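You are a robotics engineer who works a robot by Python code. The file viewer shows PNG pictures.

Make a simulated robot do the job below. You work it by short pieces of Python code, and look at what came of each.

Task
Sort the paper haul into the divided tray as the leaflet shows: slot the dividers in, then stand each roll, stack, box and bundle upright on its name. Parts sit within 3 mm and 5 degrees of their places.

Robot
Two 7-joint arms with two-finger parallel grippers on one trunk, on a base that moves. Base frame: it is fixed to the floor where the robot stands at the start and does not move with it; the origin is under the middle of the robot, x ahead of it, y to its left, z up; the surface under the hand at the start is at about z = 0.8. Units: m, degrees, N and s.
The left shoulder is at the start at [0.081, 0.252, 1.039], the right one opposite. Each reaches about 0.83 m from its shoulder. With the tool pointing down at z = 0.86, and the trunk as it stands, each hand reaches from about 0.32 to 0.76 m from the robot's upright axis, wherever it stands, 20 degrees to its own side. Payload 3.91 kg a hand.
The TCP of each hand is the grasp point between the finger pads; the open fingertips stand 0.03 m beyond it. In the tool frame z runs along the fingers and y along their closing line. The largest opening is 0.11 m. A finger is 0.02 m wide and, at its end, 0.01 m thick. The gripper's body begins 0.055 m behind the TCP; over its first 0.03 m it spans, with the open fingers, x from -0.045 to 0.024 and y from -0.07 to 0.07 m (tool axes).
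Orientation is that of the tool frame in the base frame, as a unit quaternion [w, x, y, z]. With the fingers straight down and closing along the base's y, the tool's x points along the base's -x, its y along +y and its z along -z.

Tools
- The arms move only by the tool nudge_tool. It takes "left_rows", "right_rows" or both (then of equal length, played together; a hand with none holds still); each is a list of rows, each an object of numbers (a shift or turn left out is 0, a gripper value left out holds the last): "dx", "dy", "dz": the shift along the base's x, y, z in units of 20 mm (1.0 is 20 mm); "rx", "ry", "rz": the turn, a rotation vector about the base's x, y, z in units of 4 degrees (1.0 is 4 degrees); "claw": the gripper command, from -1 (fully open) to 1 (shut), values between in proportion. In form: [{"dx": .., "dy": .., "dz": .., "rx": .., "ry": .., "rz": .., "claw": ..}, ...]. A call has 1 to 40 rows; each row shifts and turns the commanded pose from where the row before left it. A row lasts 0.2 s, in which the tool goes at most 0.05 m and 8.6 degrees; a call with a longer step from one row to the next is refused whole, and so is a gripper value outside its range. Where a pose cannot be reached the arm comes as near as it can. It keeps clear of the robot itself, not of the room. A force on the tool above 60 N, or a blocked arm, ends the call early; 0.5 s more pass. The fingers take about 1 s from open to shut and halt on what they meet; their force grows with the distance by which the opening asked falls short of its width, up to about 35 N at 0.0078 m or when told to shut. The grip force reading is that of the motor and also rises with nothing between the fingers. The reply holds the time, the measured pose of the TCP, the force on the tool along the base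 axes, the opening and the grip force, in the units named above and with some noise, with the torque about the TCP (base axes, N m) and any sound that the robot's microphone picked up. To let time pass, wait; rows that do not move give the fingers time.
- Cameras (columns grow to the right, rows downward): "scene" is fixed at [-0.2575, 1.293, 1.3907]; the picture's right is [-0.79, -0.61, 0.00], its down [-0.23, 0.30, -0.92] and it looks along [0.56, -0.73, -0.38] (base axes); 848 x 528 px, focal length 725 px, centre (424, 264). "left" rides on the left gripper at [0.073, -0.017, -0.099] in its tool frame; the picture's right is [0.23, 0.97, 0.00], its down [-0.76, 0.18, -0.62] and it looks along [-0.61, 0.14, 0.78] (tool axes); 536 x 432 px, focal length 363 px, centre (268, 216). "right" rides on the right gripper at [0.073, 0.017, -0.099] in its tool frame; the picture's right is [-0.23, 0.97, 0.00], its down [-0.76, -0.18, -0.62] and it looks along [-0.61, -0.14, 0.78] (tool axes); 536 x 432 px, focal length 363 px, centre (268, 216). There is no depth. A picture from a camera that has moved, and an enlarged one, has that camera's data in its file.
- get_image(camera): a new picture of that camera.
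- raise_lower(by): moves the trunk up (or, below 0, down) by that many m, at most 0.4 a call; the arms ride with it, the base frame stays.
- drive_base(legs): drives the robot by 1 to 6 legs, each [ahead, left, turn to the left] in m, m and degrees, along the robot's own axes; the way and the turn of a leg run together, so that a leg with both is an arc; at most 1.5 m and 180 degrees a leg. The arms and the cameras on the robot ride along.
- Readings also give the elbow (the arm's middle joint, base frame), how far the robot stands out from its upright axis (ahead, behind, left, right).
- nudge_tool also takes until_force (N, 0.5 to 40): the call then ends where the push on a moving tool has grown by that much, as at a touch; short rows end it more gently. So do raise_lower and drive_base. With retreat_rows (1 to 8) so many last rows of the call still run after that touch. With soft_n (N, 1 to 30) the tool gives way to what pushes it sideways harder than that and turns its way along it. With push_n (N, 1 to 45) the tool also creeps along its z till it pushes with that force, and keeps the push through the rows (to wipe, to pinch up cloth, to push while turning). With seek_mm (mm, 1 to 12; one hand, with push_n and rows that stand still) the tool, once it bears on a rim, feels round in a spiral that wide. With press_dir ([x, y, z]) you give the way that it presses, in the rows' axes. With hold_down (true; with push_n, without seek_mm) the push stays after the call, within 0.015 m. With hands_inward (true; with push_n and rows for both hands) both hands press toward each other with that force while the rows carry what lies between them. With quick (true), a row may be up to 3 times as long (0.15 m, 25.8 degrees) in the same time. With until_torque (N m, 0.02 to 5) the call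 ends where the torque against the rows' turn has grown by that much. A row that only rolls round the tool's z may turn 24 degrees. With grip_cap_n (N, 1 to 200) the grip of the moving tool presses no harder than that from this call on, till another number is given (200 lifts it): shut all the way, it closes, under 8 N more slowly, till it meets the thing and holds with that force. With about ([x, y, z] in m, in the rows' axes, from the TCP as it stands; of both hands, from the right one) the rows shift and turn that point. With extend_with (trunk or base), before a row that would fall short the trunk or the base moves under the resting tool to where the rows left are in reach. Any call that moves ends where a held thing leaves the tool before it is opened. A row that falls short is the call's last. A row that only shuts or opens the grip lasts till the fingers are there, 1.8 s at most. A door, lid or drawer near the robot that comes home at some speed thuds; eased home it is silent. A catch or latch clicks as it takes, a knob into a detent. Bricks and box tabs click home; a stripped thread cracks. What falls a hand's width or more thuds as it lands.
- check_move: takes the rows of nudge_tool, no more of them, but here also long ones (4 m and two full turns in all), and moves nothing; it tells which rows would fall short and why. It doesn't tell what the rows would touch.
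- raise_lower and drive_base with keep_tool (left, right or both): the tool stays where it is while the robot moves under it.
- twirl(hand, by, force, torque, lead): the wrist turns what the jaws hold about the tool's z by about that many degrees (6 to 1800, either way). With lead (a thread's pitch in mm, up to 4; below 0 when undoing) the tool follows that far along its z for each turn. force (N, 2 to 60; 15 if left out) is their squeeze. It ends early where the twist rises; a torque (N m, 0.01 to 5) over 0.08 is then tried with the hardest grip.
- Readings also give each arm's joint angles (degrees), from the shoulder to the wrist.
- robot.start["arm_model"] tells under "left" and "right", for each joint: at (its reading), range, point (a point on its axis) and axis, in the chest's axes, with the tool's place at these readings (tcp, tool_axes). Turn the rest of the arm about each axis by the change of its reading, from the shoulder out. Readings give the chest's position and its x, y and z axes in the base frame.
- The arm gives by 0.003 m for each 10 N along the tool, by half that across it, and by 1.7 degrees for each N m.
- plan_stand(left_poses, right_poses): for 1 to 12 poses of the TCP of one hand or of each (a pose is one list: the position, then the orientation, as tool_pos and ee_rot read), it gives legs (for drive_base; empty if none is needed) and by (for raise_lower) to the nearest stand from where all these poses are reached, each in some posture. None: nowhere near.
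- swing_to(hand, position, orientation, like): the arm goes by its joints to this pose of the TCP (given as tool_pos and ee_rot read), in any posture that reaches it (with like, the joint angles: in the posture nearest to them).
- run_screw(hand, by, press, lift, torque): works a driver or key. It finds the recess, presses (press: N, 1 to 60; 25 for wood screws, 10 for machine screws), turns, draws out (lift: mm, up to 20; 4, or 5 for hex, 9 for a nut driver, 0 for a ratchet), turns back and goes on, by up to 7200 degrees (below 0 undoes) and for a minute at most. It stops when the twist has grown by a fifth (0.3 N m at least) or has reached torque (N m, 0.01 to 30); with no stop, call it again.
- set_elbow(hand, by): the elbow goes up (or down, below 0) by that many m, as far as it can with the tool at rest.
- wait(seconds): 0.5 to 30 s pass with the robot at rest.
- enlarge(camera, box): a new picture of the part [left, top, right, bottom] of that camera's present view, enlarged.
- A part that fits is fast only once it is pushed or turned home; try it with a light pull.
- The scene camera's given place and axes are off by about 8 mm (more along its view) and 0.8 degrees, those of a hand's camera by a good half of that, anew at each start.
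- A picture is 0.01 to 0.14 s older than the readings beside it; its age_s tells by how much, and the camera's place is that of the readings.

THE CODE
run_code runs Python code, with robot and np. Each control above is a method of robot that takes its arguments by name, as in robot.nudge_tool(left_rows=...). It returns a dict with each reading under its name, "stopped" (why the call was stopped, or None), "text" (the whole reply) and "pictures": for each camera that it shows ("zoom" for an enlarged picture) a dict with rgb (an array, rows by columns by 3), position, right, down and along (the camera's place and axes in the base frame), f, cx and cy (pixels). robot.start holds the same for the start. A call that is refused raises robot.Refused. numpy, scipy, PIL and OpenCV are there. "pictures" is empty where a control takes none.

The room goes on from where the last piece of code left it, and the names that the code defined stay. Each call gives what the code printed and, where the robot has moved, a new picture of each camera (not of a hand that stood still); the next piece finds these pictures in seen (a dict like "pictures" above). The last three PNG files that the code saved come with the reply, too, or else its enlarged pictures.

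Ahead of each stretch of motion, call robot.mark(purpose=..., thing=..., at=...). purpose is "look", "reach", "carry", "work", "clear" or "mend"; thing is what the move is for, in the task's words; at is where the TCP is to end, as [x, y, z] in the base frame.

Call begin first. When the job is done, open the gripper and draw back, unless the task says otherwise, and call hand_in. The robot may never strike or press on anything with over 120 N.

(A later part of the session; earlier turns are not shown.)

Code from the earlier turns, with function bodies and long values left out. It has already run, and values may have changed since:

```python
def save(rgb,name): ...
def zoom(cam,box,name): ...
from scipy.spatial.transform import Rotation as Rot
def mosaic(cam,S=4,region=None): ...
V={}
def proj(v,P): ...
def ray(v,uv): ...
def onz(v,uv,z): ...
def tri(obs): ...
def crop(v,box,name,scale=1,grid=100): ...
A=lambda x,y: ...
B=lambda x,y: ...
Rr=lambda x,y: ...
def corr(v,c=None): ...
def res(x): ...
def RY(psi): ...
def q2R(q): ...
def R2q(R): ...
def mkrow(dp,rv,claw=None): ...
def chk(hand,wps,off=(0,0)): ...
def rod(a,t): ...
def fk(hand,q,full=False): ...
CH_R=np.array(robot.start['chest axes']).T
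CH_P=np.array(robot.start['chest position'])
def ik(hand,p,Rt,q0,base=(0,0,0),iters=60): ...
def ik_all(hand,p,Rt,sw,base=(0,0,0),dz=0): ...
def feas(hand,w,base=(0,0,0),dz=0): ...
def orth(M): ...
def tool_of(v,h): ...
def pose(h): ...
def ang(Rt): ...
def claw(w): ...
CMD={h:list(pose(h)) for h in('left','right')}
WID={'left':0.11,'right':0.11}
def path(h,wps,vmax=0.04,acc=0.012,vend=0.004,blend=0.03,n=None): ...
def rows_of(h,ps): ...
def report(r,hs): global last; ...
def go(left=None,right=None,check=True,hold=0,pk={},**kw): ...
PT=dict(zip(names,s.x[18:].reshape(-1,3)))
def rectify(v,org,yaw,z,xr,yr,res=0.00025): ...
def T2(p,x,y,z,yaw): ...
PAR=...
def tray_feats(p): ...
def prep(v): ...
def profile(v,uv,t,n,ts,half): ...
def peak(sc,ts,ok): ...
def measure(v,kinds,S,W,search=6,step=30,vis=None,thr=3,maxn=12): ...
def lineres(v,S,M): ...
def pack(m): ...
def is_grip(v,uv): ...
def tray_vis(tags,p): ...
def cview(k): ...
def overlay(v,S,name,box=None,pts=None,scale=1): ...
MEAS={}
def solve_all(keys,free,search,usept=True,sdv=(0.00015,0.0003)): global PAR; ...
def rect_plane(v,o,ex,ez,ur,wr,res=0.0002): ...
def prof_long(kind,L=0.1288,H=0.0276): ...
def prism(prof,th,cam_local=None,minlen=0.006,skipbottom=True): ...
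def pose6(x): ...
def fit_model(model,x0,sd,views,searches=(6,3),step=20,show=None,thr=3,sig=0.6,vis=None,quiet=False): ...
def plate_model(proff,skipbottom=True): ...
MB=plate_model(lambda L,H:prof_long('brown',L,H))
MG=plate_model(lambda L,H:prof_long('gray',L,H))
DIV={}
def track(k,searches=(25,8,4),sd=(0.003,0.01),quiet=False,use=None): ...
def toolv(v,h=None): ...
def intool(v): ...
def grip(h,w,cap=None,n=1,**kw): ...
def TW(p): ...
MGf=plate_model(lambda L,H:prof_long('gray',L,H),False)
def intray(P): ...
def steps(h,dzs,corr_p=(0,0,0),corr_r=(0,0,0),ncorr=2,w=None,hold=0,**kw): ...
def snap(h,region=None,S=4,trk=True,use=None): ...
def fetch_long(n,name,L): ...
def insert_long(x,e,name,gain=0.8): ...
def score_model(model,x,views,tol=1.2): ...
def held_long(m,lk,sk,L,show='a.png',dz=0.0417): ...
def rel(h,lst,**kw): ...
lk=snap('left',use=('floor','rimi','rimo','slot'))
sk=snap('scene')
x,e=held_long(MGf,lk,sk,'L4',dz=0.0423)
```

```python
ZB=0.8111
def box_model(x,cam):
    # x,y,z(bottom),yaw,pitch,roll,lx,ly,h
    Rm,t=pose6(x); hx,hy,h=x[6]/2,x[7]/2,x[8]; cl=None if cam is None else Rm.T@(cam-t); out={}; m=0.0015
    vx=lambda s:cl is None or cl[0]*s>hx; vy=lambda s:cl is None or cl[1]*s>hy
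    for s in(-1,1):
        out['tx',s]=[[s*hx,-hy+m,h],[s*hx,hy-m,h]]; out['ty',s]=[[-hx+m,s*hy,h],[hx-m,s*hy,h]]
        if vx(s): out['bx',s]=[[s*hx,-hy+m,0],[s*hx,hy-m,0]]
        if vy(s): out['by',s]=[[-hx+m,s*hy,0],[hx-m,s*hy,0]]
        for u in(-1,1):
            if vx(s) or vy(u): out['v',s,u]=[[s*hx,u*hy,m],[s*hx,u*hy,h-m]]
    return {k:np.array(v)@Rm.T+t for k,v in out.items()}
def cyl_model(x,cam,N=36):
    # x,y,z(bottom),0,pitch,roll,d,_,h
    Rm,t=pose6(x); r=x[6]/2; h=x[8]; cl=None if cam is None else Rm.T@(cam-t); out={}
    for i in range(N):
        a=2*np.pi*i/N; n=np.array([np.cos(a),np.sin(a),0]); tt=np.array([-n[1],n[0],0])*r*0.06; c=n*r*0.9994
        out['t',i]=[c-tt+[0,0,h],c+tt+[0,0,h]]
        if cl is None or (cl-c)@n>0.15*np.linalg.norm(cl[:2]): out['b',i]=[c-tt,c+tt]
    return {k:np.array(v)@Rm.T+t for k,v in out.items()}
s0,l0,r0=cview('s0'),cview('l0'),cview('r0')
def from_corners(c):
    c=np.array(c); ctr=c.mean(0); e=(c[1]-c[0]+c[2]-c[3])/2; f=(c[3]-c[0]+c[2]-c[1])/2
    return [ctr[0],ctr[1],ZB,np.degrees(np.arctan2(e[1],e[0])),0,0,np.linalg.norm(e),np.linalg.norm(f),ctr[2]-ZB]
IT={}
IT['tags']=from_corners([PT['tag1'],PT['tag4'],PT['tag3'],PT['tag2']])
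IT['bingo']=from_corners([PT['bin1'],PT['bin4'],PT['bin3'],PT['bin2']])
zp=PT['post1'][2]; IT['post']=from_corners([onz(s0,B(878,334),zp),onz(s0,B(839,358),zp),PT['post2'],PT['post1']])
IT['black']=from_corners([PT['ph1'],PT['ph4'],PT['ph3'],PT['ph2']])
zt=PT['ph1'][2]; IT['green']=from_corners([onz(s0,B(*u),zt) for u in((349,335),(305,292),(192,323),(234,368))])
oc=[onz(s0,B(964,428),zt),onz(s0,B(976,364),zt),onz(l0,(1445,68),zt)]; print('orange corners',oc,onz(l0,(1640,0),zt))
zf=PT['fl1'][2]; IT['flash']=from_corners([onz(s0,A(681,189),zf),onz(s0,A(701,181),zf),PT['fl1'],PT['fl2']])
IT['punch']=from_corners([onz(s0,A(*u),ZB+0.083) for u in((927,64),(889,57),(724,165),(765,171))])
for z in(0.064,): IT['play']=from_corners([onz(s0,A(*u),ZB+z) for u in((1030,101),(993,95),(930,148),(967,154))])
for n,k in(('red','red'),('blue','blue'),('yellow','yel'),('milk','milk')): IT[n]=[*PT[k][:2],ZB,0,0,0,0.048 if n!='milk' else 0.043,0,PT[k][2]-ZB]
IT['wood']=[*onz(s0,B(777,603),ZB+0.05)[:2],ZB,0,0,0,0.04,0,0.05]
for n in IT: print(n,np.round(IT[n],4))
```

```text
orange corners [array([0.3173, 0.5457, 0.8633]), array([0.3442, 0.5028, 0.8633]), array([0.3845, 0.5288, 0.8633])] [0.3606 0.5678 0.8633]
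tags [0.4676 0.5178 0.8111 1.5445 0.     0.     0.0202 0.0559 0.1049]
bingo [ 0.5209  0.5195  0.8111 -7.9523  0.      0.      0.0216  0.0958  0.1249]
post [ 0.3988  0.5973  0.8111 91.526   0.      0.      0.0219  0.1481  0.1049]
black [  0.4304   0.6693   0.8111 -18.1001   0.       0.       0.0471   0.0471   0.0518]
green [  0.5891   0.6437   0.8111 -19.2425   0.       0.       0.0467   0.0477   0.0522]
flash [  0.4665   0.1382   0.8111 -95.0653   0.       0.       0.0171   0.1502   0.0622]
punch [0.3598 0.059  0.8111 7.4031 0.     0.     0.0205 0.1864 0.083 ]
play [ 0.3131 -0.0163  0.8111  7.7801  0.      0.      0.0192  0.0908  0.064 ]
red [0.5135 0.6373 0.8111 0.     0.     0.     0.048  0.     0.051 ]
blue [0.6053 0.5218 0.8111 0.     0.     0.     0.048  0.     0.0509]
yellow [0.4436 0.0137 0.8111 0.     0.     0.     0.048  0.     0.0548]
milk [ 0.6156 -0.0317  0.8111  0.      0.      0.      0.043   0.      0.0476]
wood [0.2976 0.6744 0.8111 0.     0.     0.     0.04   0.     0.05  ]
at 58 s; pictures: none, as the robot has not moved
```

```python
oc=np.array(oc); IT['orange']=from_corners([oc[1],oc[2],oc[2]+oc[0]-oc[1],oc[0]])
IT['flash'][6]=0.0192; IT['flash'][3]=-92
IT['punch'][3]=2.3; IT['play'][3]=4
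CYL=('red','blue','yellow','milk','wood')
def mod(n): return cyl_model if n in CYL else box_model
def hits(n,x,o,P):
    """does item n block the line from o to P"""
    Rm,t=pose6(x); a=Rm.T@(o-t); b=Rm.T@(P-t); d=b-a; hy=(x[6] if n in CYL else x[7])/2
    lo=np.array([-x[6]/2,-hy,0])-.001; hi=np.array([x[6]/2,hy,x[8]])+.001
    with np.errstate(all='ignore'): t1=(lo-a)/d; t2=(hi-a)/d
    a0,a1=np.minimum(t1,t2).max(),np.maximum(t1,t2).min()
    if not(a0<a1 and a0<1 and a1>0): return False
    if n in CYL:
        q=a+np.linspace(max(a0,0),min(a1,1),12)[:,None]*d; return bool((np.hypot(q[:,0],q[:,1])<x[6]/2+.001).any())
    return True
def item_vis(me):
    tr=[PAR['tx'],PAR['ty'],ZB,PAR['tyaw'],0,0,0.226,0.268,0.033]
    def vis(v,i,P,uv):
        if is_grip(v,uv): return False
        return not any(hits(n,x,v['position'],P) for n,x in list(IT.items())+[('tray',tr)] if n!=me)
    return vis
views0=[cview(k) for k in('s0','l0','r0','l1')]
for n in IT:
    sd=[.003,.003,0,0,0,0,.002,0,.002] if n in CYL else [.003,.003,0,2,0,0,.002,.003,.002]
    print(n,end=' '); IT[n]=fit_model(mod(n),IT[n],sd,views0,searches=(8,4,2.5),vis=item_vis(n),thr=2)
def all_segs(v,names=None): return [s for n in (names or IT) for s in mod(n)(IT[n],v['position']).values()]
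overlay(views0[0],all_segs(views0[0]),'a.png',(900,780,2500,1750))
overlay(views0[1],all_segs(views0[1]),'b.png',(1000,0,2144,950))
```

```text
tags fit [0.46769, 0.51765, 0.8111, -0.02951, 0.0, 0.0, 0.02091, 0.05579, 0.10489] 
  +- [4e-05, 4e-05, 0.0, 0.08727, 0.0, 0.0, 6e-05, 8e-05, 9e-05] [(23, 0.1), (50, 0.09), (0, 0), (0, 0)]
bingo fit [0.52118, 0.51946, 0.8111, -8.43838, 0.0, 0.0, 0.02189, 0.0958, 0.12479] 
  +- [4e-05, 3e-05, 0.0, 0.04326, 0.0, 0.0, 5e-05, 6e-05, 6e-05] [(42, 0.2), (72, 0.13), (0, 0), (13, 0.72)]
post fit [0.39871, 0.59742, 0.8111, 91.12108, 0.0, 0.0, 0.02187, 0.14807, 0.10487] 
  +- [5e-05, 2e-05, 0.0, 0.03205, 0.0, 0.0, 4e-05, 9e-05, 4e-05] [(72, 0.12), (69, 0.2), (0, 0), (0, 0)]
black fit [0.42898, 0.66937, 0.8111, -18.19633, 0.0, 0.0, 0.04465, 0.04186, 0.0523] 
  +- [4e-05, 5e-05, 0.0, 0.11561, 0.0, 0.0, 8e-05, 8e-05, 9e-05] [(33, 0.61), (30, 0.14), (0, 0), (0, 0)]
green fit [0.59064, 0.64227, 0.8111, -19.41405, 0.0, 0.0, 0.0451, 0.04409, 0.05246] 
  +- [8e-05, 8e-05, 0.0, 0.21092, 0.0, 0.0, 0.00014, 0.00018, 0.00011] [(30, 0.37), (20, 0.27), (0, 0), (0, 0)]
flash fit [0.46581, 0.13882, 0.8111, -91.09173, 0.0, 0.0, 0.01977, 0.15184, 0.06229] 
  +- [4e-05, 4e-05, 0.0, 0.04806, 0.0, 0.0, 5e-05, 8e-05, 6e-05] [(39, 0.48), (0, 0), (51, 0.46), (34, 1.96)]
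punch fit [0.35893, 0.05883, 0.8111, 2.93952, 0.0, 0.0, 0.02091, 0.18711, 0.08273] 
  +- [0.00011, 0.00027, 0.0, 0.0629, 0.0, 0.0, 9e-05, 0.00055, 0.00013] [(45, 0.09), (0, 0), (0, 0), (11, 0.04)]
play fit [0.31482, -0.02004, 0.8111, 5.93806, 0.0, 0.0, 0.01975, 0.08933, 0.06276] 
  +- [0.00032, 0.00074, 0.0, 0.2336, 0.0, 0.0, 0.00017, 0.00102, 0.00032] [(23, 0.13), (0, 0), (0, 0), (0, 0)]
red fit [0.51364, 0.63747, 0.8111, 0.0, 0.0, 0.0, 0.05011, 0.0, 0.05088] 
  +- [5e-05, 4e-05, 0.0, 0.0, 0.0, 0.0, 6e-05, 0.0, 5e-05] [(45, 0.19), (38, 0.12), (0, 0), (0, 0)]
blue fit [0.6052, 0.52197, 0.8111, 0.0, 0.0, 0.0, 0.0502, 0.0, 0.05072] 
  +- [8e-05, 5e-05, 0.0, 0.0, 0.0, 0.0, 7e-05, 0.0, 8e-05] [(31, 0.08), (37, 0.15), (0, 0), (0, 0)]
yellow fit [0.44404, 0.01364, 0.8111, 0.0, 0.0, 0.0, 0.04816, 0.0, 0.05401] 
  +- [5e-05, 3e-05, 0.0, 0.0, 0.0, 0.0, 5e-05, 0.0, 8e-05] [(29, 0.36), (0, 0), (25, 0.07), (0, 0)]
milk fit [0.61601, -0.03208, 0.8111, 0.0, 0.0, 0.0, 0.04423, 0.0, 0.04776] 
  +- [8e-05, 4e-05, 0.0, 0.0, 0.0, 0.0, 6e-05, 0.0, 9e-05] [(23, 0.34), (0, 0), (51, 0.21), (0, 0)]
wood fit [0.29936, 0.6726, 0.8111, 0.0, 0.0, 0.0, 0.0423, 0.0, 0.04809] 
  +- [9e-05, 0.0001, 0.0, 0.0, 0.0, 0.0, 0.0001, 0.0, 9e-05] [(51, 0.18), (0, 0), (0, 0), (0, 0)]
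orange fit [0.35252, 0.53609, 0.8111, 28.76389, 0.0, 0.0, 0.04702, 0.04719, 0.05213] 
  +- [9e-05, 0.00013, 0.0, 0.19898, 0.0, 0.0, 0.00012, 0.00032, 0.00013] [(25, 0.39), (11, 0.88), (0, 0), (0, 0)]
at 58 s; pictures: a.png, b.png
```

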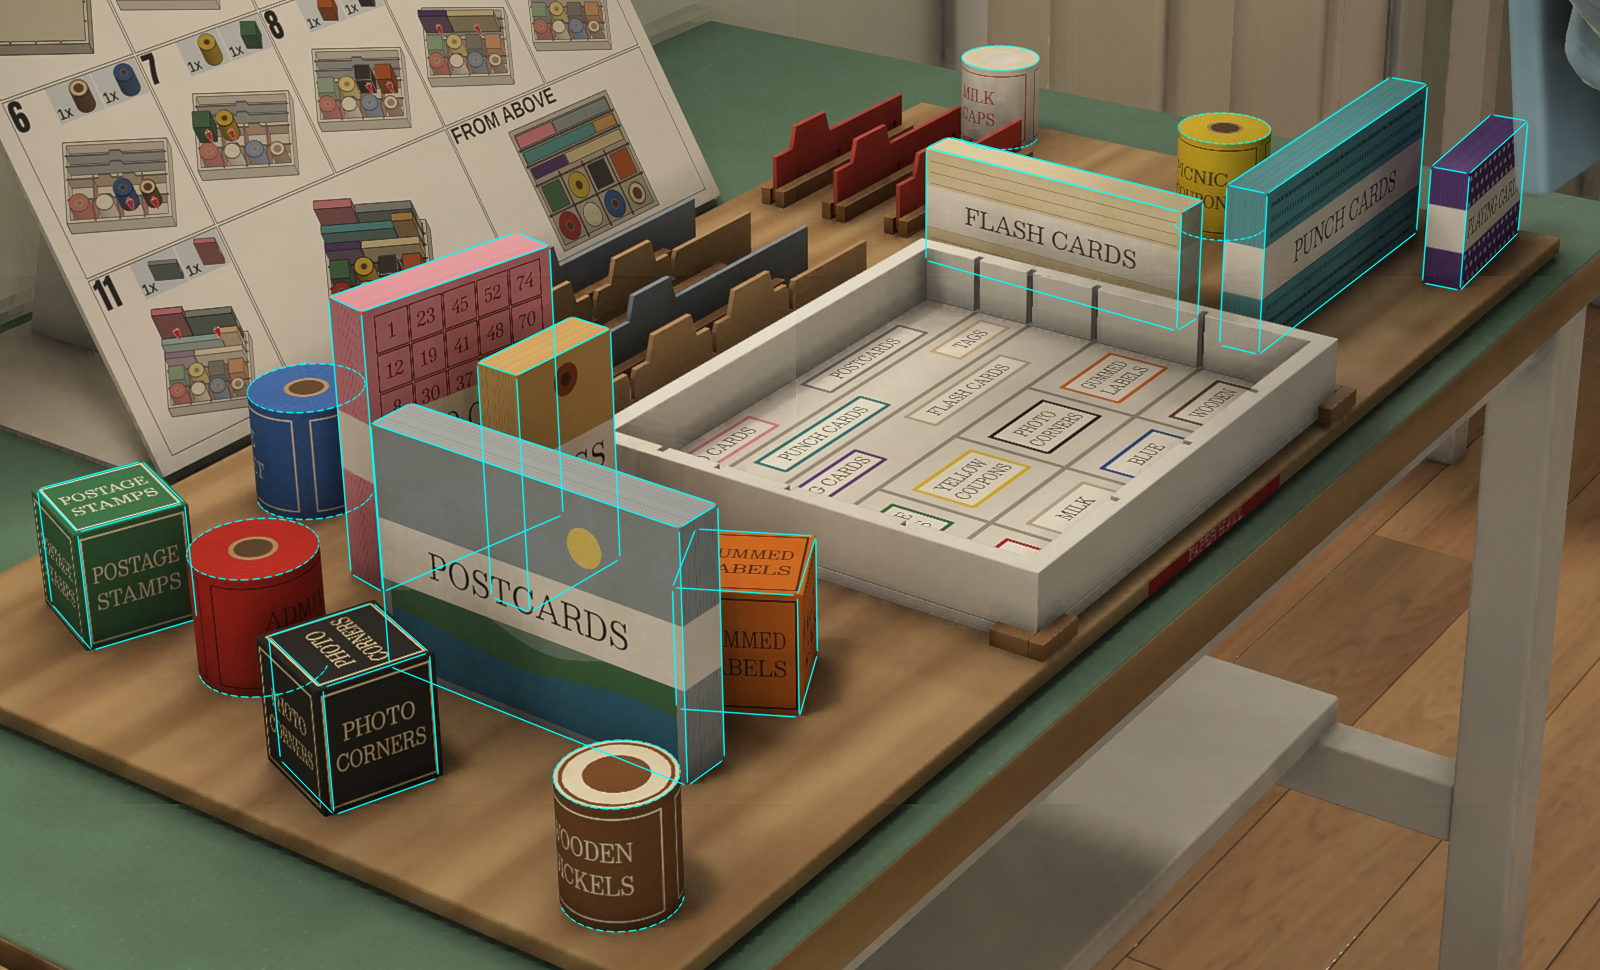

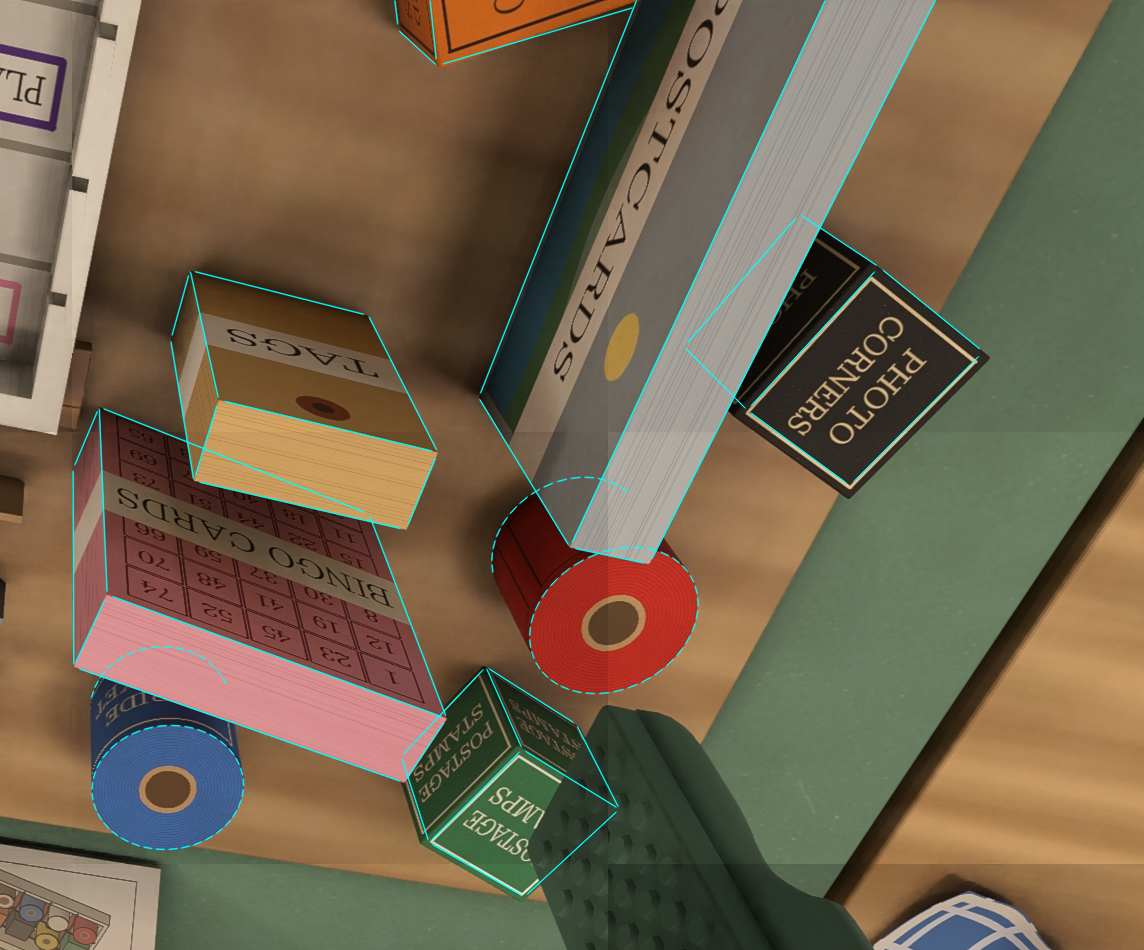

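```python
IT['black']=np.array([0.4304,0.6693,ZB,-18.1,0,0,.047,.047,.052]); IT['green']=np.array([0.5891,0.6437,ZB,-19.3,0,0,.047,.047,.052]); IT['orange'][3]=32
IT['flash']=np.array([0.466,0.1385,ZB,-91.1,0,0,.02,.152,.062])
save(np.hstack([rectify(s0,IT[n][:2],0,ZB+.052,(-.045,.045),(-.045,.045),0.0002) for n in('green','black','orange')]),'a.png')
PL={'red':('r1',1,'c1'),'milk':('r1',1,'c2'),'blue':('r1',-1,'c2'),'wood':('r1',-1,'c1'),'green':('r2',1,'c1'),'yellow':('r2',1,'c2'),'black':('r2',-1,'c2'),'orange':('r2',-1,'c1'),
    'play':('r3',1,'yplay'),'flash':('r3',1,'yflash'),'punch':('r4',1,'ypunch'),'tags':('r4',1,'ytags'),'bingo':('r5',1,'ybingo'),'post':('r5',1,'ypost')}
def place(n): a,s,b=PL[n]; return TW([PAR[a],s*PAR[b],0])
base=(-0.04,0.30,0)
def sols(hand,w,sw=15):
    out=[]
    for m,q in ik_all(hand,w[:3],RY(w[3]),sw,base):
        if q[1]<90: out.append(np.round(q).astype(int).tolist())
    return out
print('park',sols('left',(0.40,0.60,1.06,-88)))
for n,psi0,psi1 in(('red',-30,-88),('blue',-8,-43),('wood',-45,-88),('green',-19,2),('black',-108,2),('orange',-58,2),('tags',-90,-88),('bingo',-98,-88),('post',1,-88)):
    print(n,sols('left',(*IT[n][:2],0.89,psi0)),'->',sols('left',(*place(n)[:2],0.89,psi1)))
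for n,psi0,psi1 in(('milk',-30,-43),('yellow',0,2),('flash',-1,-88),('play',-84,-88),('punch',-87,-88)):
    print(n,sols('right',(*IT[n][:2],0.89,psi0)),'->',sols('right',(*place(n)[:2],0.89,psi1)))
print('reddiv',sols('right',(0.655,0.095,0.86,-88)),sols('right',(0.317,0.381,0.86,2)))
```

```text
park [[180, 54, -123, 109, 123, -95, -41], [180, 54, -123, 109, -57, 95, 139]]
red [[147, 52, -116, 93, 104, -82, 7], [147, 52, -116, 93, -76, 82, -173]] -> [[144, 35, -102, 133, 102, -79, 8], [144, 35, -102, 133, -78, 79, -172]]
blue [[137, 28, -107, 67, 105, -85, 29], [137, 28, -107, 67, -75, 85, -151]] -> [[140, 12, -97, 117, 103, -80, 60], [140, 12, -97, 117, -77, 80, -120]]
wood [[-146, 73, -180, 137, 102, -78, 1], [-146, 73, -180, 137, -78, 78, -179]] -> [[139, 1, -96, 106, 103, -81, 15], [139, 1, -96, 106, -77, 81, -165]]
green [[139, 42, -111, 70, 105, -85, 7], [139, 42, -111, 70, -75, 85, -173]] -> [[143, 34, -104, 123, 103, -79, 87], [143, 34, -104, 123, -77, 79, -93]]
black [[162, 65, -130, 112, 103, -80, -68], [162, 65, -130, 112, -77, 80, 112]] -> [[139, 12, -99, 107, 103, -81, 95], [139, 12, -99, 107, -77, 81, -85]]
orange [[155, 56, -117, 132, 102, -79, 13], [155, 56, -117, 132, -78, 79, -167]] -> [[138, 2, -97, 96, 104, -82, 95], [138, 2, -97, 96, -76, 82, -85]]
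tags [[145, 44, -110, 107, 103, -81, -31], [145, 44, -110, 107, -77, 81, 149]] -> [[136, 0, -99, 80, 104, -83, -10], [136, 0, -99, 80, -76, 83, 170], [-44, -180, 81, 80, 104, -83, -10], [-44, -180, 81, 80, -76, 83, 170]]
bingo [[142, 39, -109, 93, 104, -82, -47], [142, 39, -109, 93, -76, 82, 133]] -> [[140, 26, -104, 97, 103, -82, -20], [140, 26, -104, 97, -77, 82, 160]]
post [[158, 61, -124, 122, 103, -79, 56], [158, 61, -124, 122, -77, 79, -124]] -> [[137, 6, -100, 81, 104, -83, -15], [137, 6, -100, 81, -76, 83, 165]]
milk [[137, 36, -109, 61, 105, -86, 53], [137, 36, -109, 61, -75, 86, -127]] -> [[139, 5, -96, 111, 103, -80, 147], [139, 5, -96, 111, -77, 80, -33]]
yellow [[151, 55, -118, 112, 103, -80, 52], [151, 55, -118, 112, -77, 80, -128]] -> [[138, 5, -98, 101, 103, -81, 92], [138, 5, -98, 101, -77, 81, -88]]
flash [[142, 36, -107, 105, 103, -81, 67], [142, 36, -107, 105, -77, 81, -113]] -> [[139, 17, -101, 102, 103, -81, 170], [139, 17, -101, 102, -77, 81, -10]]
play [[-178, 70, -146, 138, 102, -78, 142], [-178, 70, -146, 138, -78, 78, -38]] -> [[137, -4, -98, 82, 104, -83, 172], [137, -4, -98, 82, -76, 83, -8], [-43, -176, 82, 82, 104, -83, 172], [-43, -176, 82, 82, -76, 83, -8]]
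punch [[155, 56, -117, 131, 102, -79, 156], [155, 56, -117, 131, -78, 79, -24]] -> [[137, 3, -99, 84, 104, -83, 167], [137, 3, -99, 84, -76, 83, -13]]
reddiv [[130, 16, -105, 43, 104, -85, 114], [130, 16, -105, 43, -76, 85, -66]] [[136, -1, -98, 106, 100, -79, 103], [136, -1, -98, 106, -80, 79, -77], [-44, -179, 82, 106, 100, -79, 103], [-44, -179, 82, 106, -80, 79, -77]]
at 58 s; pictures: a.png
```

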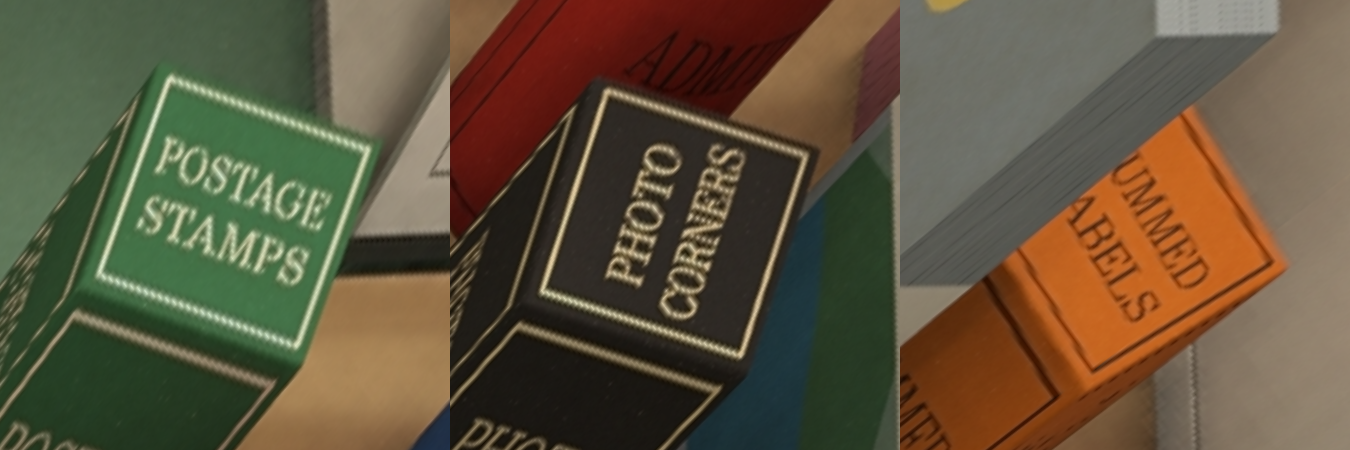

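```python
def best_q(hand,w,pred,base=(0,0,0),sws=range(-30,50,5)):
    c=[(m,sw,q) for sw in sws for m,q in ik_all(hand,w[:3],RY(w[3]),sw,base) if pred(q)]
    return max(c,key=lambda c:c[0])
for st,en in(((0.45,0.33,1.06,-88),(0.48,0.29,1.04,-88)),((0.42,0.40,1.06,-88),(0.48,0.29,1.04,-88))):
    qa=best_q('left',st,lambda q:q[1]>90 and q[5]<0,sws=[20,25]); qb=best_q('left',en,lambda q:q[1]<90 and q[5]<0); print(qa,qb)
    for t in np.linspace(0,1,9):
        P,T,pts,_=fk('left',qa[2]*(1-t)+qb[2]*t,True); W=lambda p:CH_P+CH_R@p
        print(round(t,2),W(P),(CH_R@T)[:,2].round(2),'elbow',W(pts[3]).round(2),'wrist',W(pts[5]).round(2))
```

```text
(np.float64(19.788217884396772), 20, array([  7.1497, 127.2118,  44.6998, 106.0957, 124.8617, -91.5694, -48.9687])) (np.float64(11.4674972220281), 5, array([ 158.5325,   53.3572, -102.3767,  103.2142,  113.7092, -100.8096,  -38.1374]))
0.0 [0.4501 0.3297 1.0598] [-0. -0. -1.] elbow [0.2  0.5  1.22] wrist [0.45 0.33 1.25]
0.12 [0.4234 0.4152 1.0691] [ 0.06 -0.07 -1.  ] elbow [0.13 0.54 1.2 ] wrist [0.41 0.43 1.26]
0.25 [0.3987 0.4661 1.0496] [ 0.11 -0.19 -0.98] elbow [0.09 0.57 1.15] wrist [0.38 0.5  1.24]
0.38 [0.3938 0.4772 1.0152] [ 0.12 -0.33 -0.94] elbow [0.08 0.58 1.1 ] wrist [0.37 0.54 1.19]
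0.5 [0.4102 0.4526 0.9865] [ 0.09 -0.44 -0.89] elbow [0.11 0.58 1.05] wrist [0.39 0.54 1.16]
0.62 [0.4365 0.4047 0.9761] [ 0.03 -0.48 -0.88] elbow [0.16 0.58 1.03] wrist [0.43 0.5  1.14]
0.75 [0.4596 0.3505 0.985 ] [-0.04 -0.42 -0.91] elbow [0.21 0.56 1.04] wrist [0.47 0.43 1.16]
0.88 [0.4737 0.3076 1.0072] [-0.05 -0.25 -0.97] elbow [0.25 0.53 1.09] wrist [0.48 0.35 1.19]
1.0 [0.48   0.2896 1.04  ] [-0.  0. -1.] elbow [0.27 0.5  1.16] wrist [0.48 0.29 1.23]
(np.float64(23.607676130202066), 20, array([ 24.3911, 123.3454,  24.6061, 107.6008, 125.2472, -91.3923, -59.9071])) (np.float64(11.4674972220281), 5, array([ 158.5325,   53.3572, -102.3767,  103.2142,  113.7092, -100.8096,  -38.1374]))
0.0 [0.4202 0.3997 1.0598] [-0. -0. -1.] elbow [0.14 0.52 1.23] wrist [0.42 0.4  1.25]
0.12 [0.3953 0.4549 1.0508] [ 0.05 -0.12 -0.99] elbow [0.09 0.55 1.18] wrist [0.39 0.48 1.24]
0.25 [0.3835 0.4783 1.0236] [ 0.09 -0.25 -0.96] elbow [0.07 0.57 1.13] wrist [0.37 0.53 1.21]
0.38 [0.3908 0.4706 0.9936] [ 0.09 -0.38 -0.92] elbow [0.08 0.58 1.08] wrist [0.37 0.54 1.17]
0.5 [0.4126 0.4382 0.9744] [ 0.05 -0.46 -0.89] elbow [0.12 0.58 1.04] wrist [0.4  0.53 1.14]
0.62 [0.4384 0.3917 0.972 ] [-0.01 -0.47 -0.88] elbow [0.17 0.57 1.03] wrist [0.44 0.48 1.14]
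0.75 [0.4595 0.3438 0.9845] [-0.05 -0.39 -0.92] elbow [0.22 0.56 1.05] wrist [0.47 0.42 1.16]
0.88 [0.473  0.3067 1.0077] [-0.05 -0.23 -0.97] elbow [0.25 0.53 1.1 ] wrist [0.48 0.35 1.19]
1.0 [0.48   0.2896 1.04  ] [-0.  0. -1.] elbow [0.27 0.5  1.16] wrist [0.48 0.29 1.23]
at 58 s; pictures: none, as the robot has not moved
```

```python
robot.mark(purpose='clear',thing='second grey divider',at=[0.45,0.33,1.07])
r=grip('left',0.012)
p=CMD['left'][0]
r=go(left=[(p[0],p[1],0.93),(0.45,0.33,1.07,-88,0.066)],pk=dict(blend=0.03))
lk_a=snap('left',use=('floor','rimi','rimo')); sk_a=snap('scene',[185,110,640,460])
robot.mark(purpose='reach',thing='red tickets roll (posture for the next stand)',at=[0.48,0.29,1.04])
r=robot.swing_to(hand='left',position=[0.48,0.29,1.04],orientation=R2q(RY(-88)),like=[158.5,53.4,-102.4,103.2,113.7,-100.8,-38.1])
CMD['left']=[np.array([0.48,0.29,1.04]),RY(-88)]; report(r,['left'])
crop(V[sk_a],[1480,950,2280,1450],'b.png',1.7,0)
```

```text
t=58.9 left cam-tool [0.4697 0.3245 0.858 ] [ -0.03   0.07 -87.45] | read [0.4699, 0.3229, 0.8582] [  0.     0.   -87.41] | cmd [0.4704 0.3246 0.8581] [  0.    0.  -87.8]
   F [0.0, 0.0, 0.3] T [0.02, -0.03, -0.02] w 0.0116 g 0.0 q [-20.5, 121.9, 47.2, 114.8, 102.3, -72.6, -39.5] stop=None
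   >> left joints allow a turn about the tool's z of : [130.0, -220.0]
t=61.5 left cam-tool [0.4482 0.3301 1.0695] [ -0.06  -0.26 -87.86] | read [0.4487, 0.3292, 1.0697] [ -0.08  -0.24 -87.73] | cmd [0.45 0.33 1.07] [  0.   0. -88.]
   F [-0.3, -0.2, 0.1] T [0.01, -0.03, 0.02] w 0.066 g 0.0 q [-1.3, 123.4, 58.6, 105.5, 121.0, -98.7, -44.7] stop=None
   >> left joints allow a turn about the tool's z of : [130.0, -230.0]
track l29 187 med 0.06 p80 0.12 d [ 0.82  0.49  0.06 -0.01  0.16  0.28] +- [0.41 0.48 0.18 1.29 0.99 0.61]
t=68.1 left cam-tool [0.4796 0.2914 1.0407] [ -0.26   0.04 -88.08] | read [0.4801, 0.2894, 1.0405] [ -0.33   0.16 -88.06] | cmd [0.48 0.29 1.04] [  0.   0. -88.]
   F [0.1, 0.4, -0.5] T [0.03, 0.02, 0.03] w 0.066 g 0.0 q [158.8, 53.4, -102.8, 103.3, 114.1, -100.5, -38.2] stop=None
at 68 s; pictures: scene, left, b.png
```

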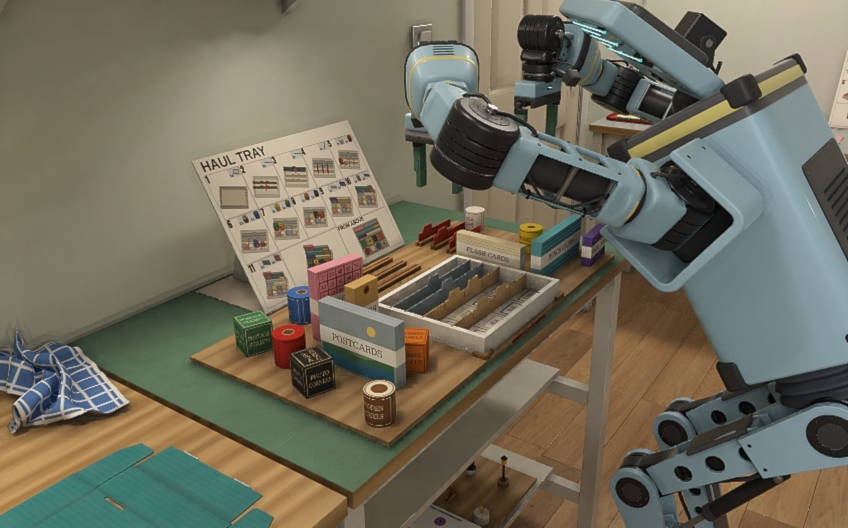

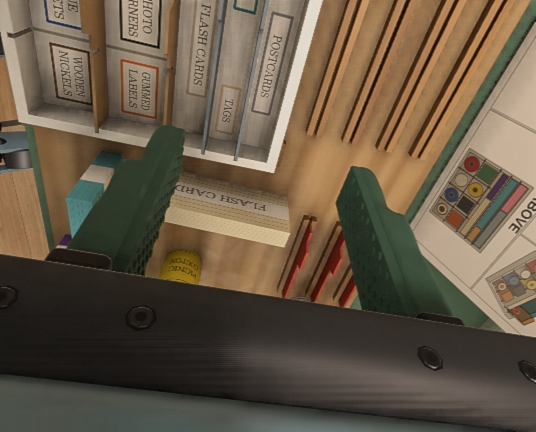

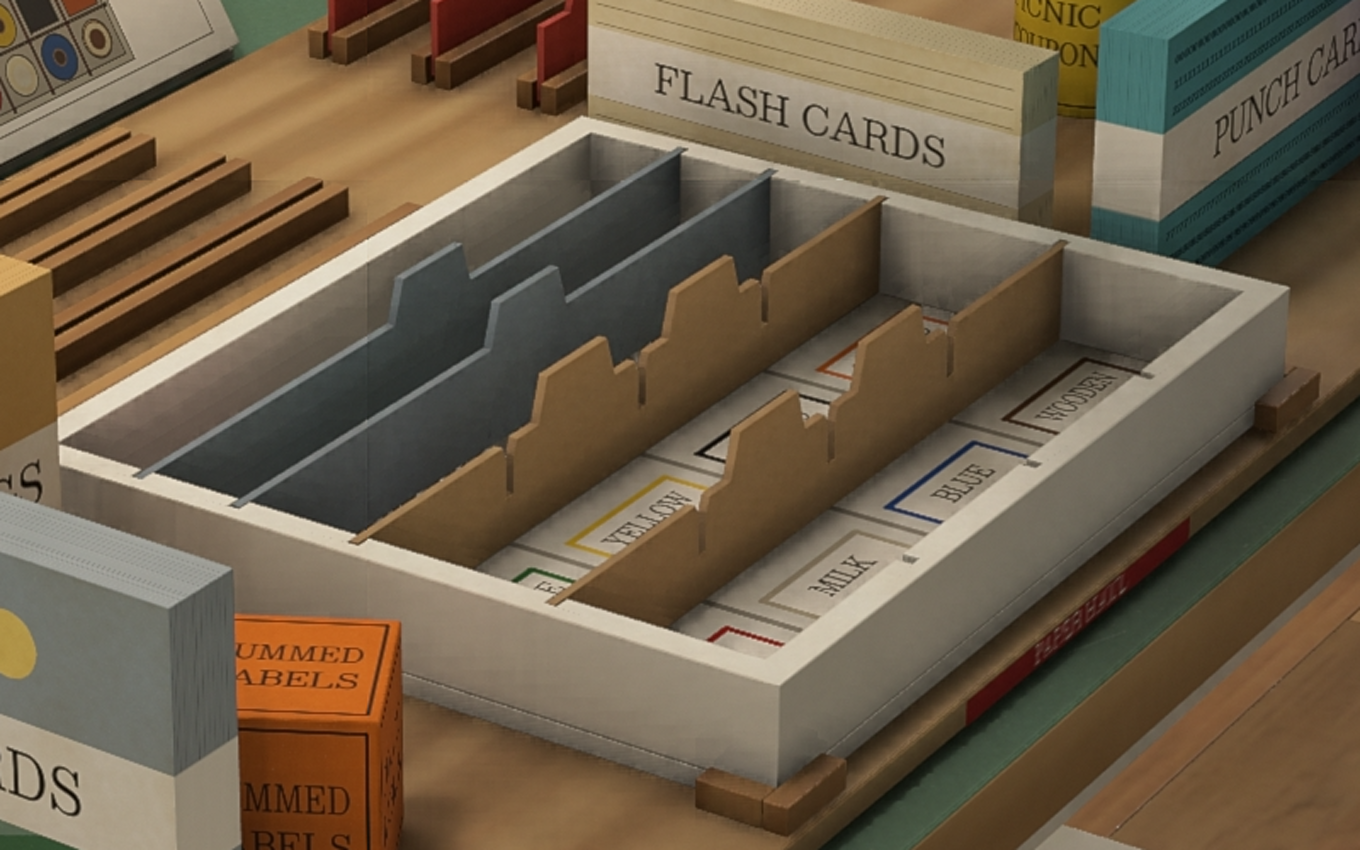

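```python
lk_b=snap('left',use=('floor','rimi','rimo'))
def prof_red(L=0.124,H=0.0276):
    # local y runs from the tab (front) end, origin at the first notch; -y is the tab end
    f,b,s2=-0.0598,-0.0598+L,0.05705; c=-0.0266
    sl=lambda c:[(c-.0032,0),(c-.0017,.004),(c-.0017,.0143),(c+.0017,.0143),(c+.0017,.004),(c+.0032,0)]
    return np.array([(f+.002,0)]+sl(0)+sl(s2)+[(b-.002,0),(b,.002),(b,H),(c+.018,H),(c+.014,H+.012),(c-.014,H+.012),(c-.018,H),(f,H),(f,.002)])
MR=plate_model(prof_red); MRf=plate_model(prof_red,False)
def rails_vis(v,i,P,uv): return (not is_grip(v,uv)) and P[2]>ZB+0.013 and not any(hits(n,x,v['position'],P) for n,x in IT.items())
for n in('rd1','rd2','rd3'):
    o=PT[n+'R']+T2([0,0.0642,0],0,0,0,2.35)
    DIV[n]=fit_model(MR,[o[0],o[1],ZB,182.35,0,0,.0025,.124,.0276],[.002,.002,.0003,.4,.3,.1,0,.001,0],[cview(k) for k in('s0','r0',lk_a,lk_b)],searches=(4,3,2),vis=rails_vis,show='a.png' if n=='rd2' else None)
for n,L,m in(('b1','L1',MB),('b2','L2',MB),('g1','L3',MG),('g2','L4',MG)):
    DIV[n]=fit_model(m,[*TW([PAR[L],0,0]),PAR['tyaw'],0,0,.0025,.12885,.0276],[.0005,.001,.0003,.2,1,.1,0,0,0],[cview(k) for k in(sk_a,lk_a,lk_b)],searches=(3,2),quiet=True,vis=lambda v,i,P,uv:(not is_grip(v,uv)) and P[2]>0.832)
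    print(n,((intray(DIV[n][:3])-[PAR[L],0,0])*1000).round(2),(DIV[n][3:6]-[PAR['tyaw'],0,0]).round(2))
def chk2(L,Rw,off):
    rows={}
    for h,W in(('left',L),('right',Rw)):
        p=CMD[h][0]; psi=ang(CMD[h][1])[2]; rr=[]
        for w in W:
            q=np.array([w[0]-off[0],w[1]-off[1],w[2]]); rr.append(mkrow(q-p,[0,0,np.radians(w[3]-psi)])); p=q; psi=w[3]
        rows[h+'_rows']=rr
    n=max(map(len,rows.values()))
    for k in rows: rows[k]+=[{'dx':0.}]*(n-len(rows[k]))
    return robot.check_move(**rows)['text'][:400]
for off in[(-0.04,0.30),(-0.035,0.27)]:
    print(off)
    RP=(0.46,-0.03,1.0,-20); LP=(0.44,0.60,1.04,-88)
    for n,p0,p1,zl in(('red',-30,-88,1.0),('blue',-8,-43,1.01),('wood',-45,-88,.99),('green',-19,2,1.0),('black',72,2,1.0),('orange',-58,2,.95),('tags',-90,-88,1.03),('bingo',-98,-88,1.05),('post',1,-88,1.03)):
        a=IT[n];b=place(n); print(n,chk2([LP,(a[0],a[1],zl,p0),(a[0],a[1],.87,p0),(a[0],a[1],zl,p0),(b[0],b[1],zl,p1),(b[0],b[1],.875,p1)],[RP],off))
    for n,p0,p1,zl in(('milk',-30,-43,.97),('yellow',0,2,.98),('flash',-1,-88,.98),('play',-84,-88,.99),('punch',-87,-88,1.0)):
        a=IT[n];b=place(n); print(n,chk2([LP],[(a[0],a[1],zl,p0),(a[0],a[1],.87,p0),(a[0],a[1],zl,p0),(b[0],b[1],zl,p1),(b[0],b[1],.875,p1)],off))
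    print('rd',chk2([LP],[(0.656,0.095,.95,-88),(0.656,0.095,.855,-88),(0.656,0.095,.95,-88),(0.317,0.381,.92,2),(0.317,0.381,.86,2)],off))
```

```text
track l31 161 med 0.07 p80 0.16 d [ 0.34  0.55  1.17  1.28 -0.66 -0.62] +- [0.34 0.59 0.28 1.84 0.95 0.55]
fit [0.57785, 0.06569, 0.81051, 182.31397, -0.02585, -0.00076, 0.0025, 0.1241, 0.0276] 
  +- [0.00013, 0.00024, 0.00015, 0.06194, 0.19618, 0.09157, 0.0, 0.00027, 0.0] [(11, 0.32), (35, 0.18), (21, 0.25), (25, 0.12)]
fit [0.61769, 0.06782, 0.81065, 182.35803, -0.05146, -0.05456, 0.0025, 0.12464, 0.0276] 
  +- [0.00014, 0.00013, 0.00012, 0.07685, 0.23426, 0.08924, 0.0, 0.0002, 0.0] [(16, 0.35), (40, 0.37), (17, 0.55), (23, 0.43)]
fit [0.65755, 0.06956, 0.81048, 182.58176, -0.01924, -0.00146, 0.0025, 0.12482, 0.0276] 
  +- [0.00017, 0.00011, 0.00015, 0.09233, 0.25025, 0.09088, 0.0, 0.0002, 0.0] [(16, 0.63), (41, 0.16), (3, 1.03), (7, 0.97)]
b1 [0.02 0.23 0.19] [-0.14 -0.22  0.03]
b2 [ 0.63 -0.72  0.16] [-0.   -0.16  0.02]
g1 [-0.02 -0.84  0.08] [-0.11 -0.08  0.01]
g2 [0.11 0.26 0.04] [ 0.14 -0.15 -0.02]
(-0.04, 0.3)
red every row is in reach
blue every row is in reach
wood every row is in reach
green every row is in reach
black every row is in reach
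orange every row is in reach
tags every row is in reach
bingo every row is in reach
post every row is in reach
milk every row is in reach
yellow every row is in reach
flash every row is in reach
play every row is in reach
punch every row is in reach
rd every row is in reach
(-0.035, 0.27)
red every row is in reach
blue every row is in reach
wood every row is in reach
green every row is in reach
black every row is in reach
orange every row is in reach
tags every row is in reach
bingo every row is in reach
post every row is in reach
milk every row is in reach
yellow every row is in reach
flash every row is in reach
play every row is in reach
punch every row is in reach
rd every row is in reach
at 68 s; pictures: scene
```

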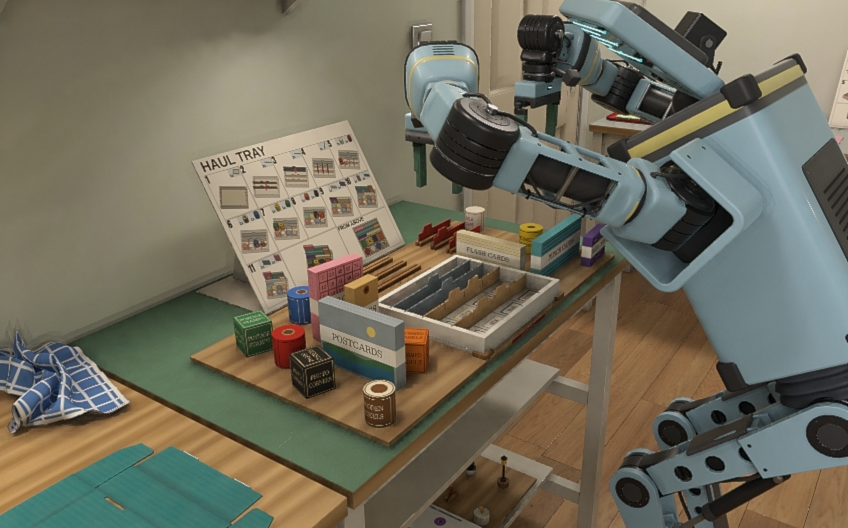

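```python
robot.mark(purpose='reach',thing='red dividers (stand in front of the tray)',at=[0.42,0.28,1.063])
r=robot.drive_base(legs=[[-0.04,0.295,0]])
print(r['text'])
for h in('left','right'):
    CMD[h]=[np.array(r[h+'_tool_pos']),q2R(r[h+'_ee_rot'])]
report(r,['left','right'])
```

```text
t: 71.6
left_tool_pos: [0.441, 0.5902, 1.04]
left_ee_rot: [0.001, 0.695, 0.719, -0.003]
left_wrist_force: [-0.6, 0.5, 0.2]
left_torque: [-0.01, 0.03, 0.0]
left_width: 0.066
left_grasp_force: 0.1
left_joint angles: [158.8, 53.4, -102.7, 103.3, 114.0, -100.5, -38.2]
left_elbow: [0.2259, 0.7999, 1.1609]
right_tool_pos: [0.4175, 0.2851, 1.0626]
right_ee_rot: [0.0, 0.0, 1.0, 0.0]
right_wrist_force: [-0.2, 0.7, 0.3]
right_torque: [-0.01, -0.03, 0.0]
right_width: 0.1099
right_grasp_force: 0.1
right_joint angles: [134.6, 10.5, -65.8, 90.3, -77.8, 115.6, -95.0]
right_elbow: [0.3617, 0.0121, 1.1137]
trunk travel left (down, up): [-0.3, 0.214]
robot x, y, heading: [-0.0393, 0.3035, 0.1]
stands out: [0.537, 0.316, 0.575, 0.355]
chest position: [0.0236, 0.2989, 1.0492]
chest axes: [[0.8329, -0.0001, -0.5534], [-0.0001, 1.0, -0.0002], [0.5534, 0.0002, 0.8329]]
t=71.6 left cam-tool [0.4402 0.5912 1.0387] [ -0.27   0.12 -88.09] | read [0.441, 0.5902, 1.04] [ -0.33   0.16 -88.06] | cmd [0.441  0.5902 1.04  ] [ -0.33   0.16 -88.06]
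   F [-0.6, 0.5, 0.2] T [-0.01, 0.03, 0.0] w 0.066 g 0.1 q [158.8, 53.4, -102.7, 103.3, 114.0, -100.5, -38.2] stop=None
t=71.6 right cam-tool [0.4185 0.2848 1.0624] [-0.01 -0.09  0.07] | read [0.4175, 0.2851, 1.0626] [0. 0. 0.] | cmd [0.4175 0.2851 1.0626] [0. 0. 0.]
   F [-0.2, 0.7, 0.3] T [-0.01, -0.03, 0.0] w 0.1099 g 0.1 q [134.6, 10.5, -65.8, 90.3, -77.8, 115.6, -95.0] stop=None
at 72 s; pictures: scene, right, left
```

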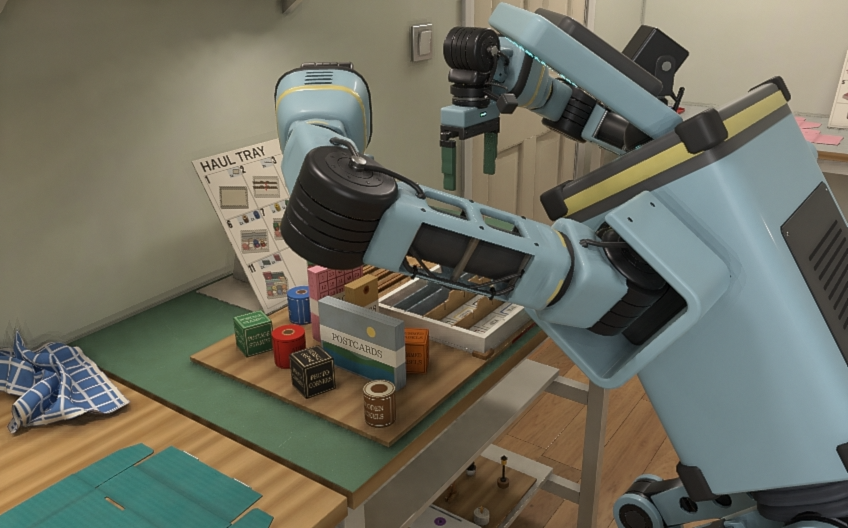

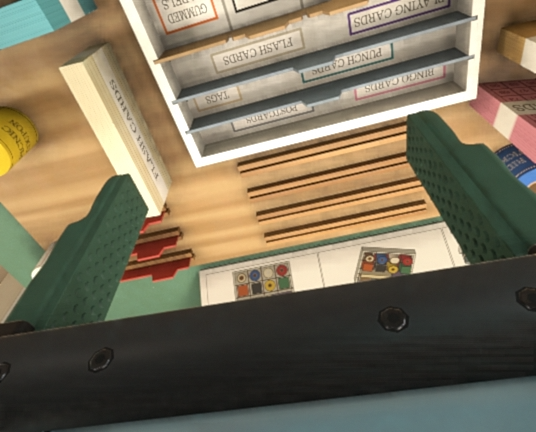

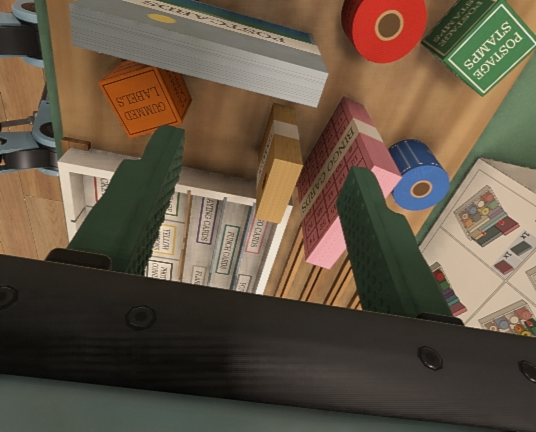

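```python
PLACED=[]; REDIN=[]
def blocked_by_dividers(P,cam,p):
    a=intray(P); c=intray(cam); d=c-a
    for L in('L1','L2','L3','L4'):
        for off in(-.002,.002):
            s=(p[L]+off-a[0])/d[0] if abs(d[0])>1e-9 else -1
            if 0<s<1:
                q=a+s*d; y=abs(q[1]); tab=(y<.02) if L in('L3','L4') else abs(y-.0312)<.02
                if y<.13 and q[2]<(.042 if tab else .030): return True
    for Y in REDIN:
        for off in(-.002,.002):
            s=(Y+off-a[1])/d[1] if abs(d[1])>1e-9 else -1
            if 0<s<1:
                q=a+s*d
                if -.11<q[0]<.018 and q[2]<(.042 if abs(q[0]+.0748)<.02 else .030): return True
    return False
def tray_vis(tags,p):
    def vis(v,i,P,uv):
        if is_grip(v,uv) or tags[i] in('line',): return False
        if any(hits(n,x,v['position'],P) for n,x in IT.items()): return False
        if tags[i]=='floor':
            Q=P+(v['position']-P)*p['H']/(v['position'][2]-P[2]); q=intray(Q)
            return abs(q[0])<p['iX']-.002 and abs(q[1])<p['iY']-.002 and not blocked_by_dividers(P,v['position'],p)
        return True
    return vis
U3=('floor','rimi','rimo')
rk1=snap('right',use=U3); lk_c=snap('left',use=U3)
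overlay(cview(rk1),list(tray_feats(PAR)[1])+all_segs(cview(rk1)),'a.png',(0,0,2144,1300),MEAS[rk1][1],0.75)
overlay(cview(lk_c),list(tray_feats(PAR)[1])+all_segs(cview(lk_c)),'b.png',(0,0,2144,1300),MEAS[lk_c][1],0.75)
```

```text
track r32 146 med 0.08 p80 0.15 d [-2.99 -2.15 -1.96 -2.96  6.38  4.09] +- [0.58 0.52 0.22 1.54 1.42 0.64]
track l33 92 med 0.06 p80 0.14 d [-0.45  0.87 -0.6  -0.07  0.37  0.14] +- [0.65 0.4  0.26 0.96 1.56 0.82]
at 72 s; pictures: a.png, b.png
```

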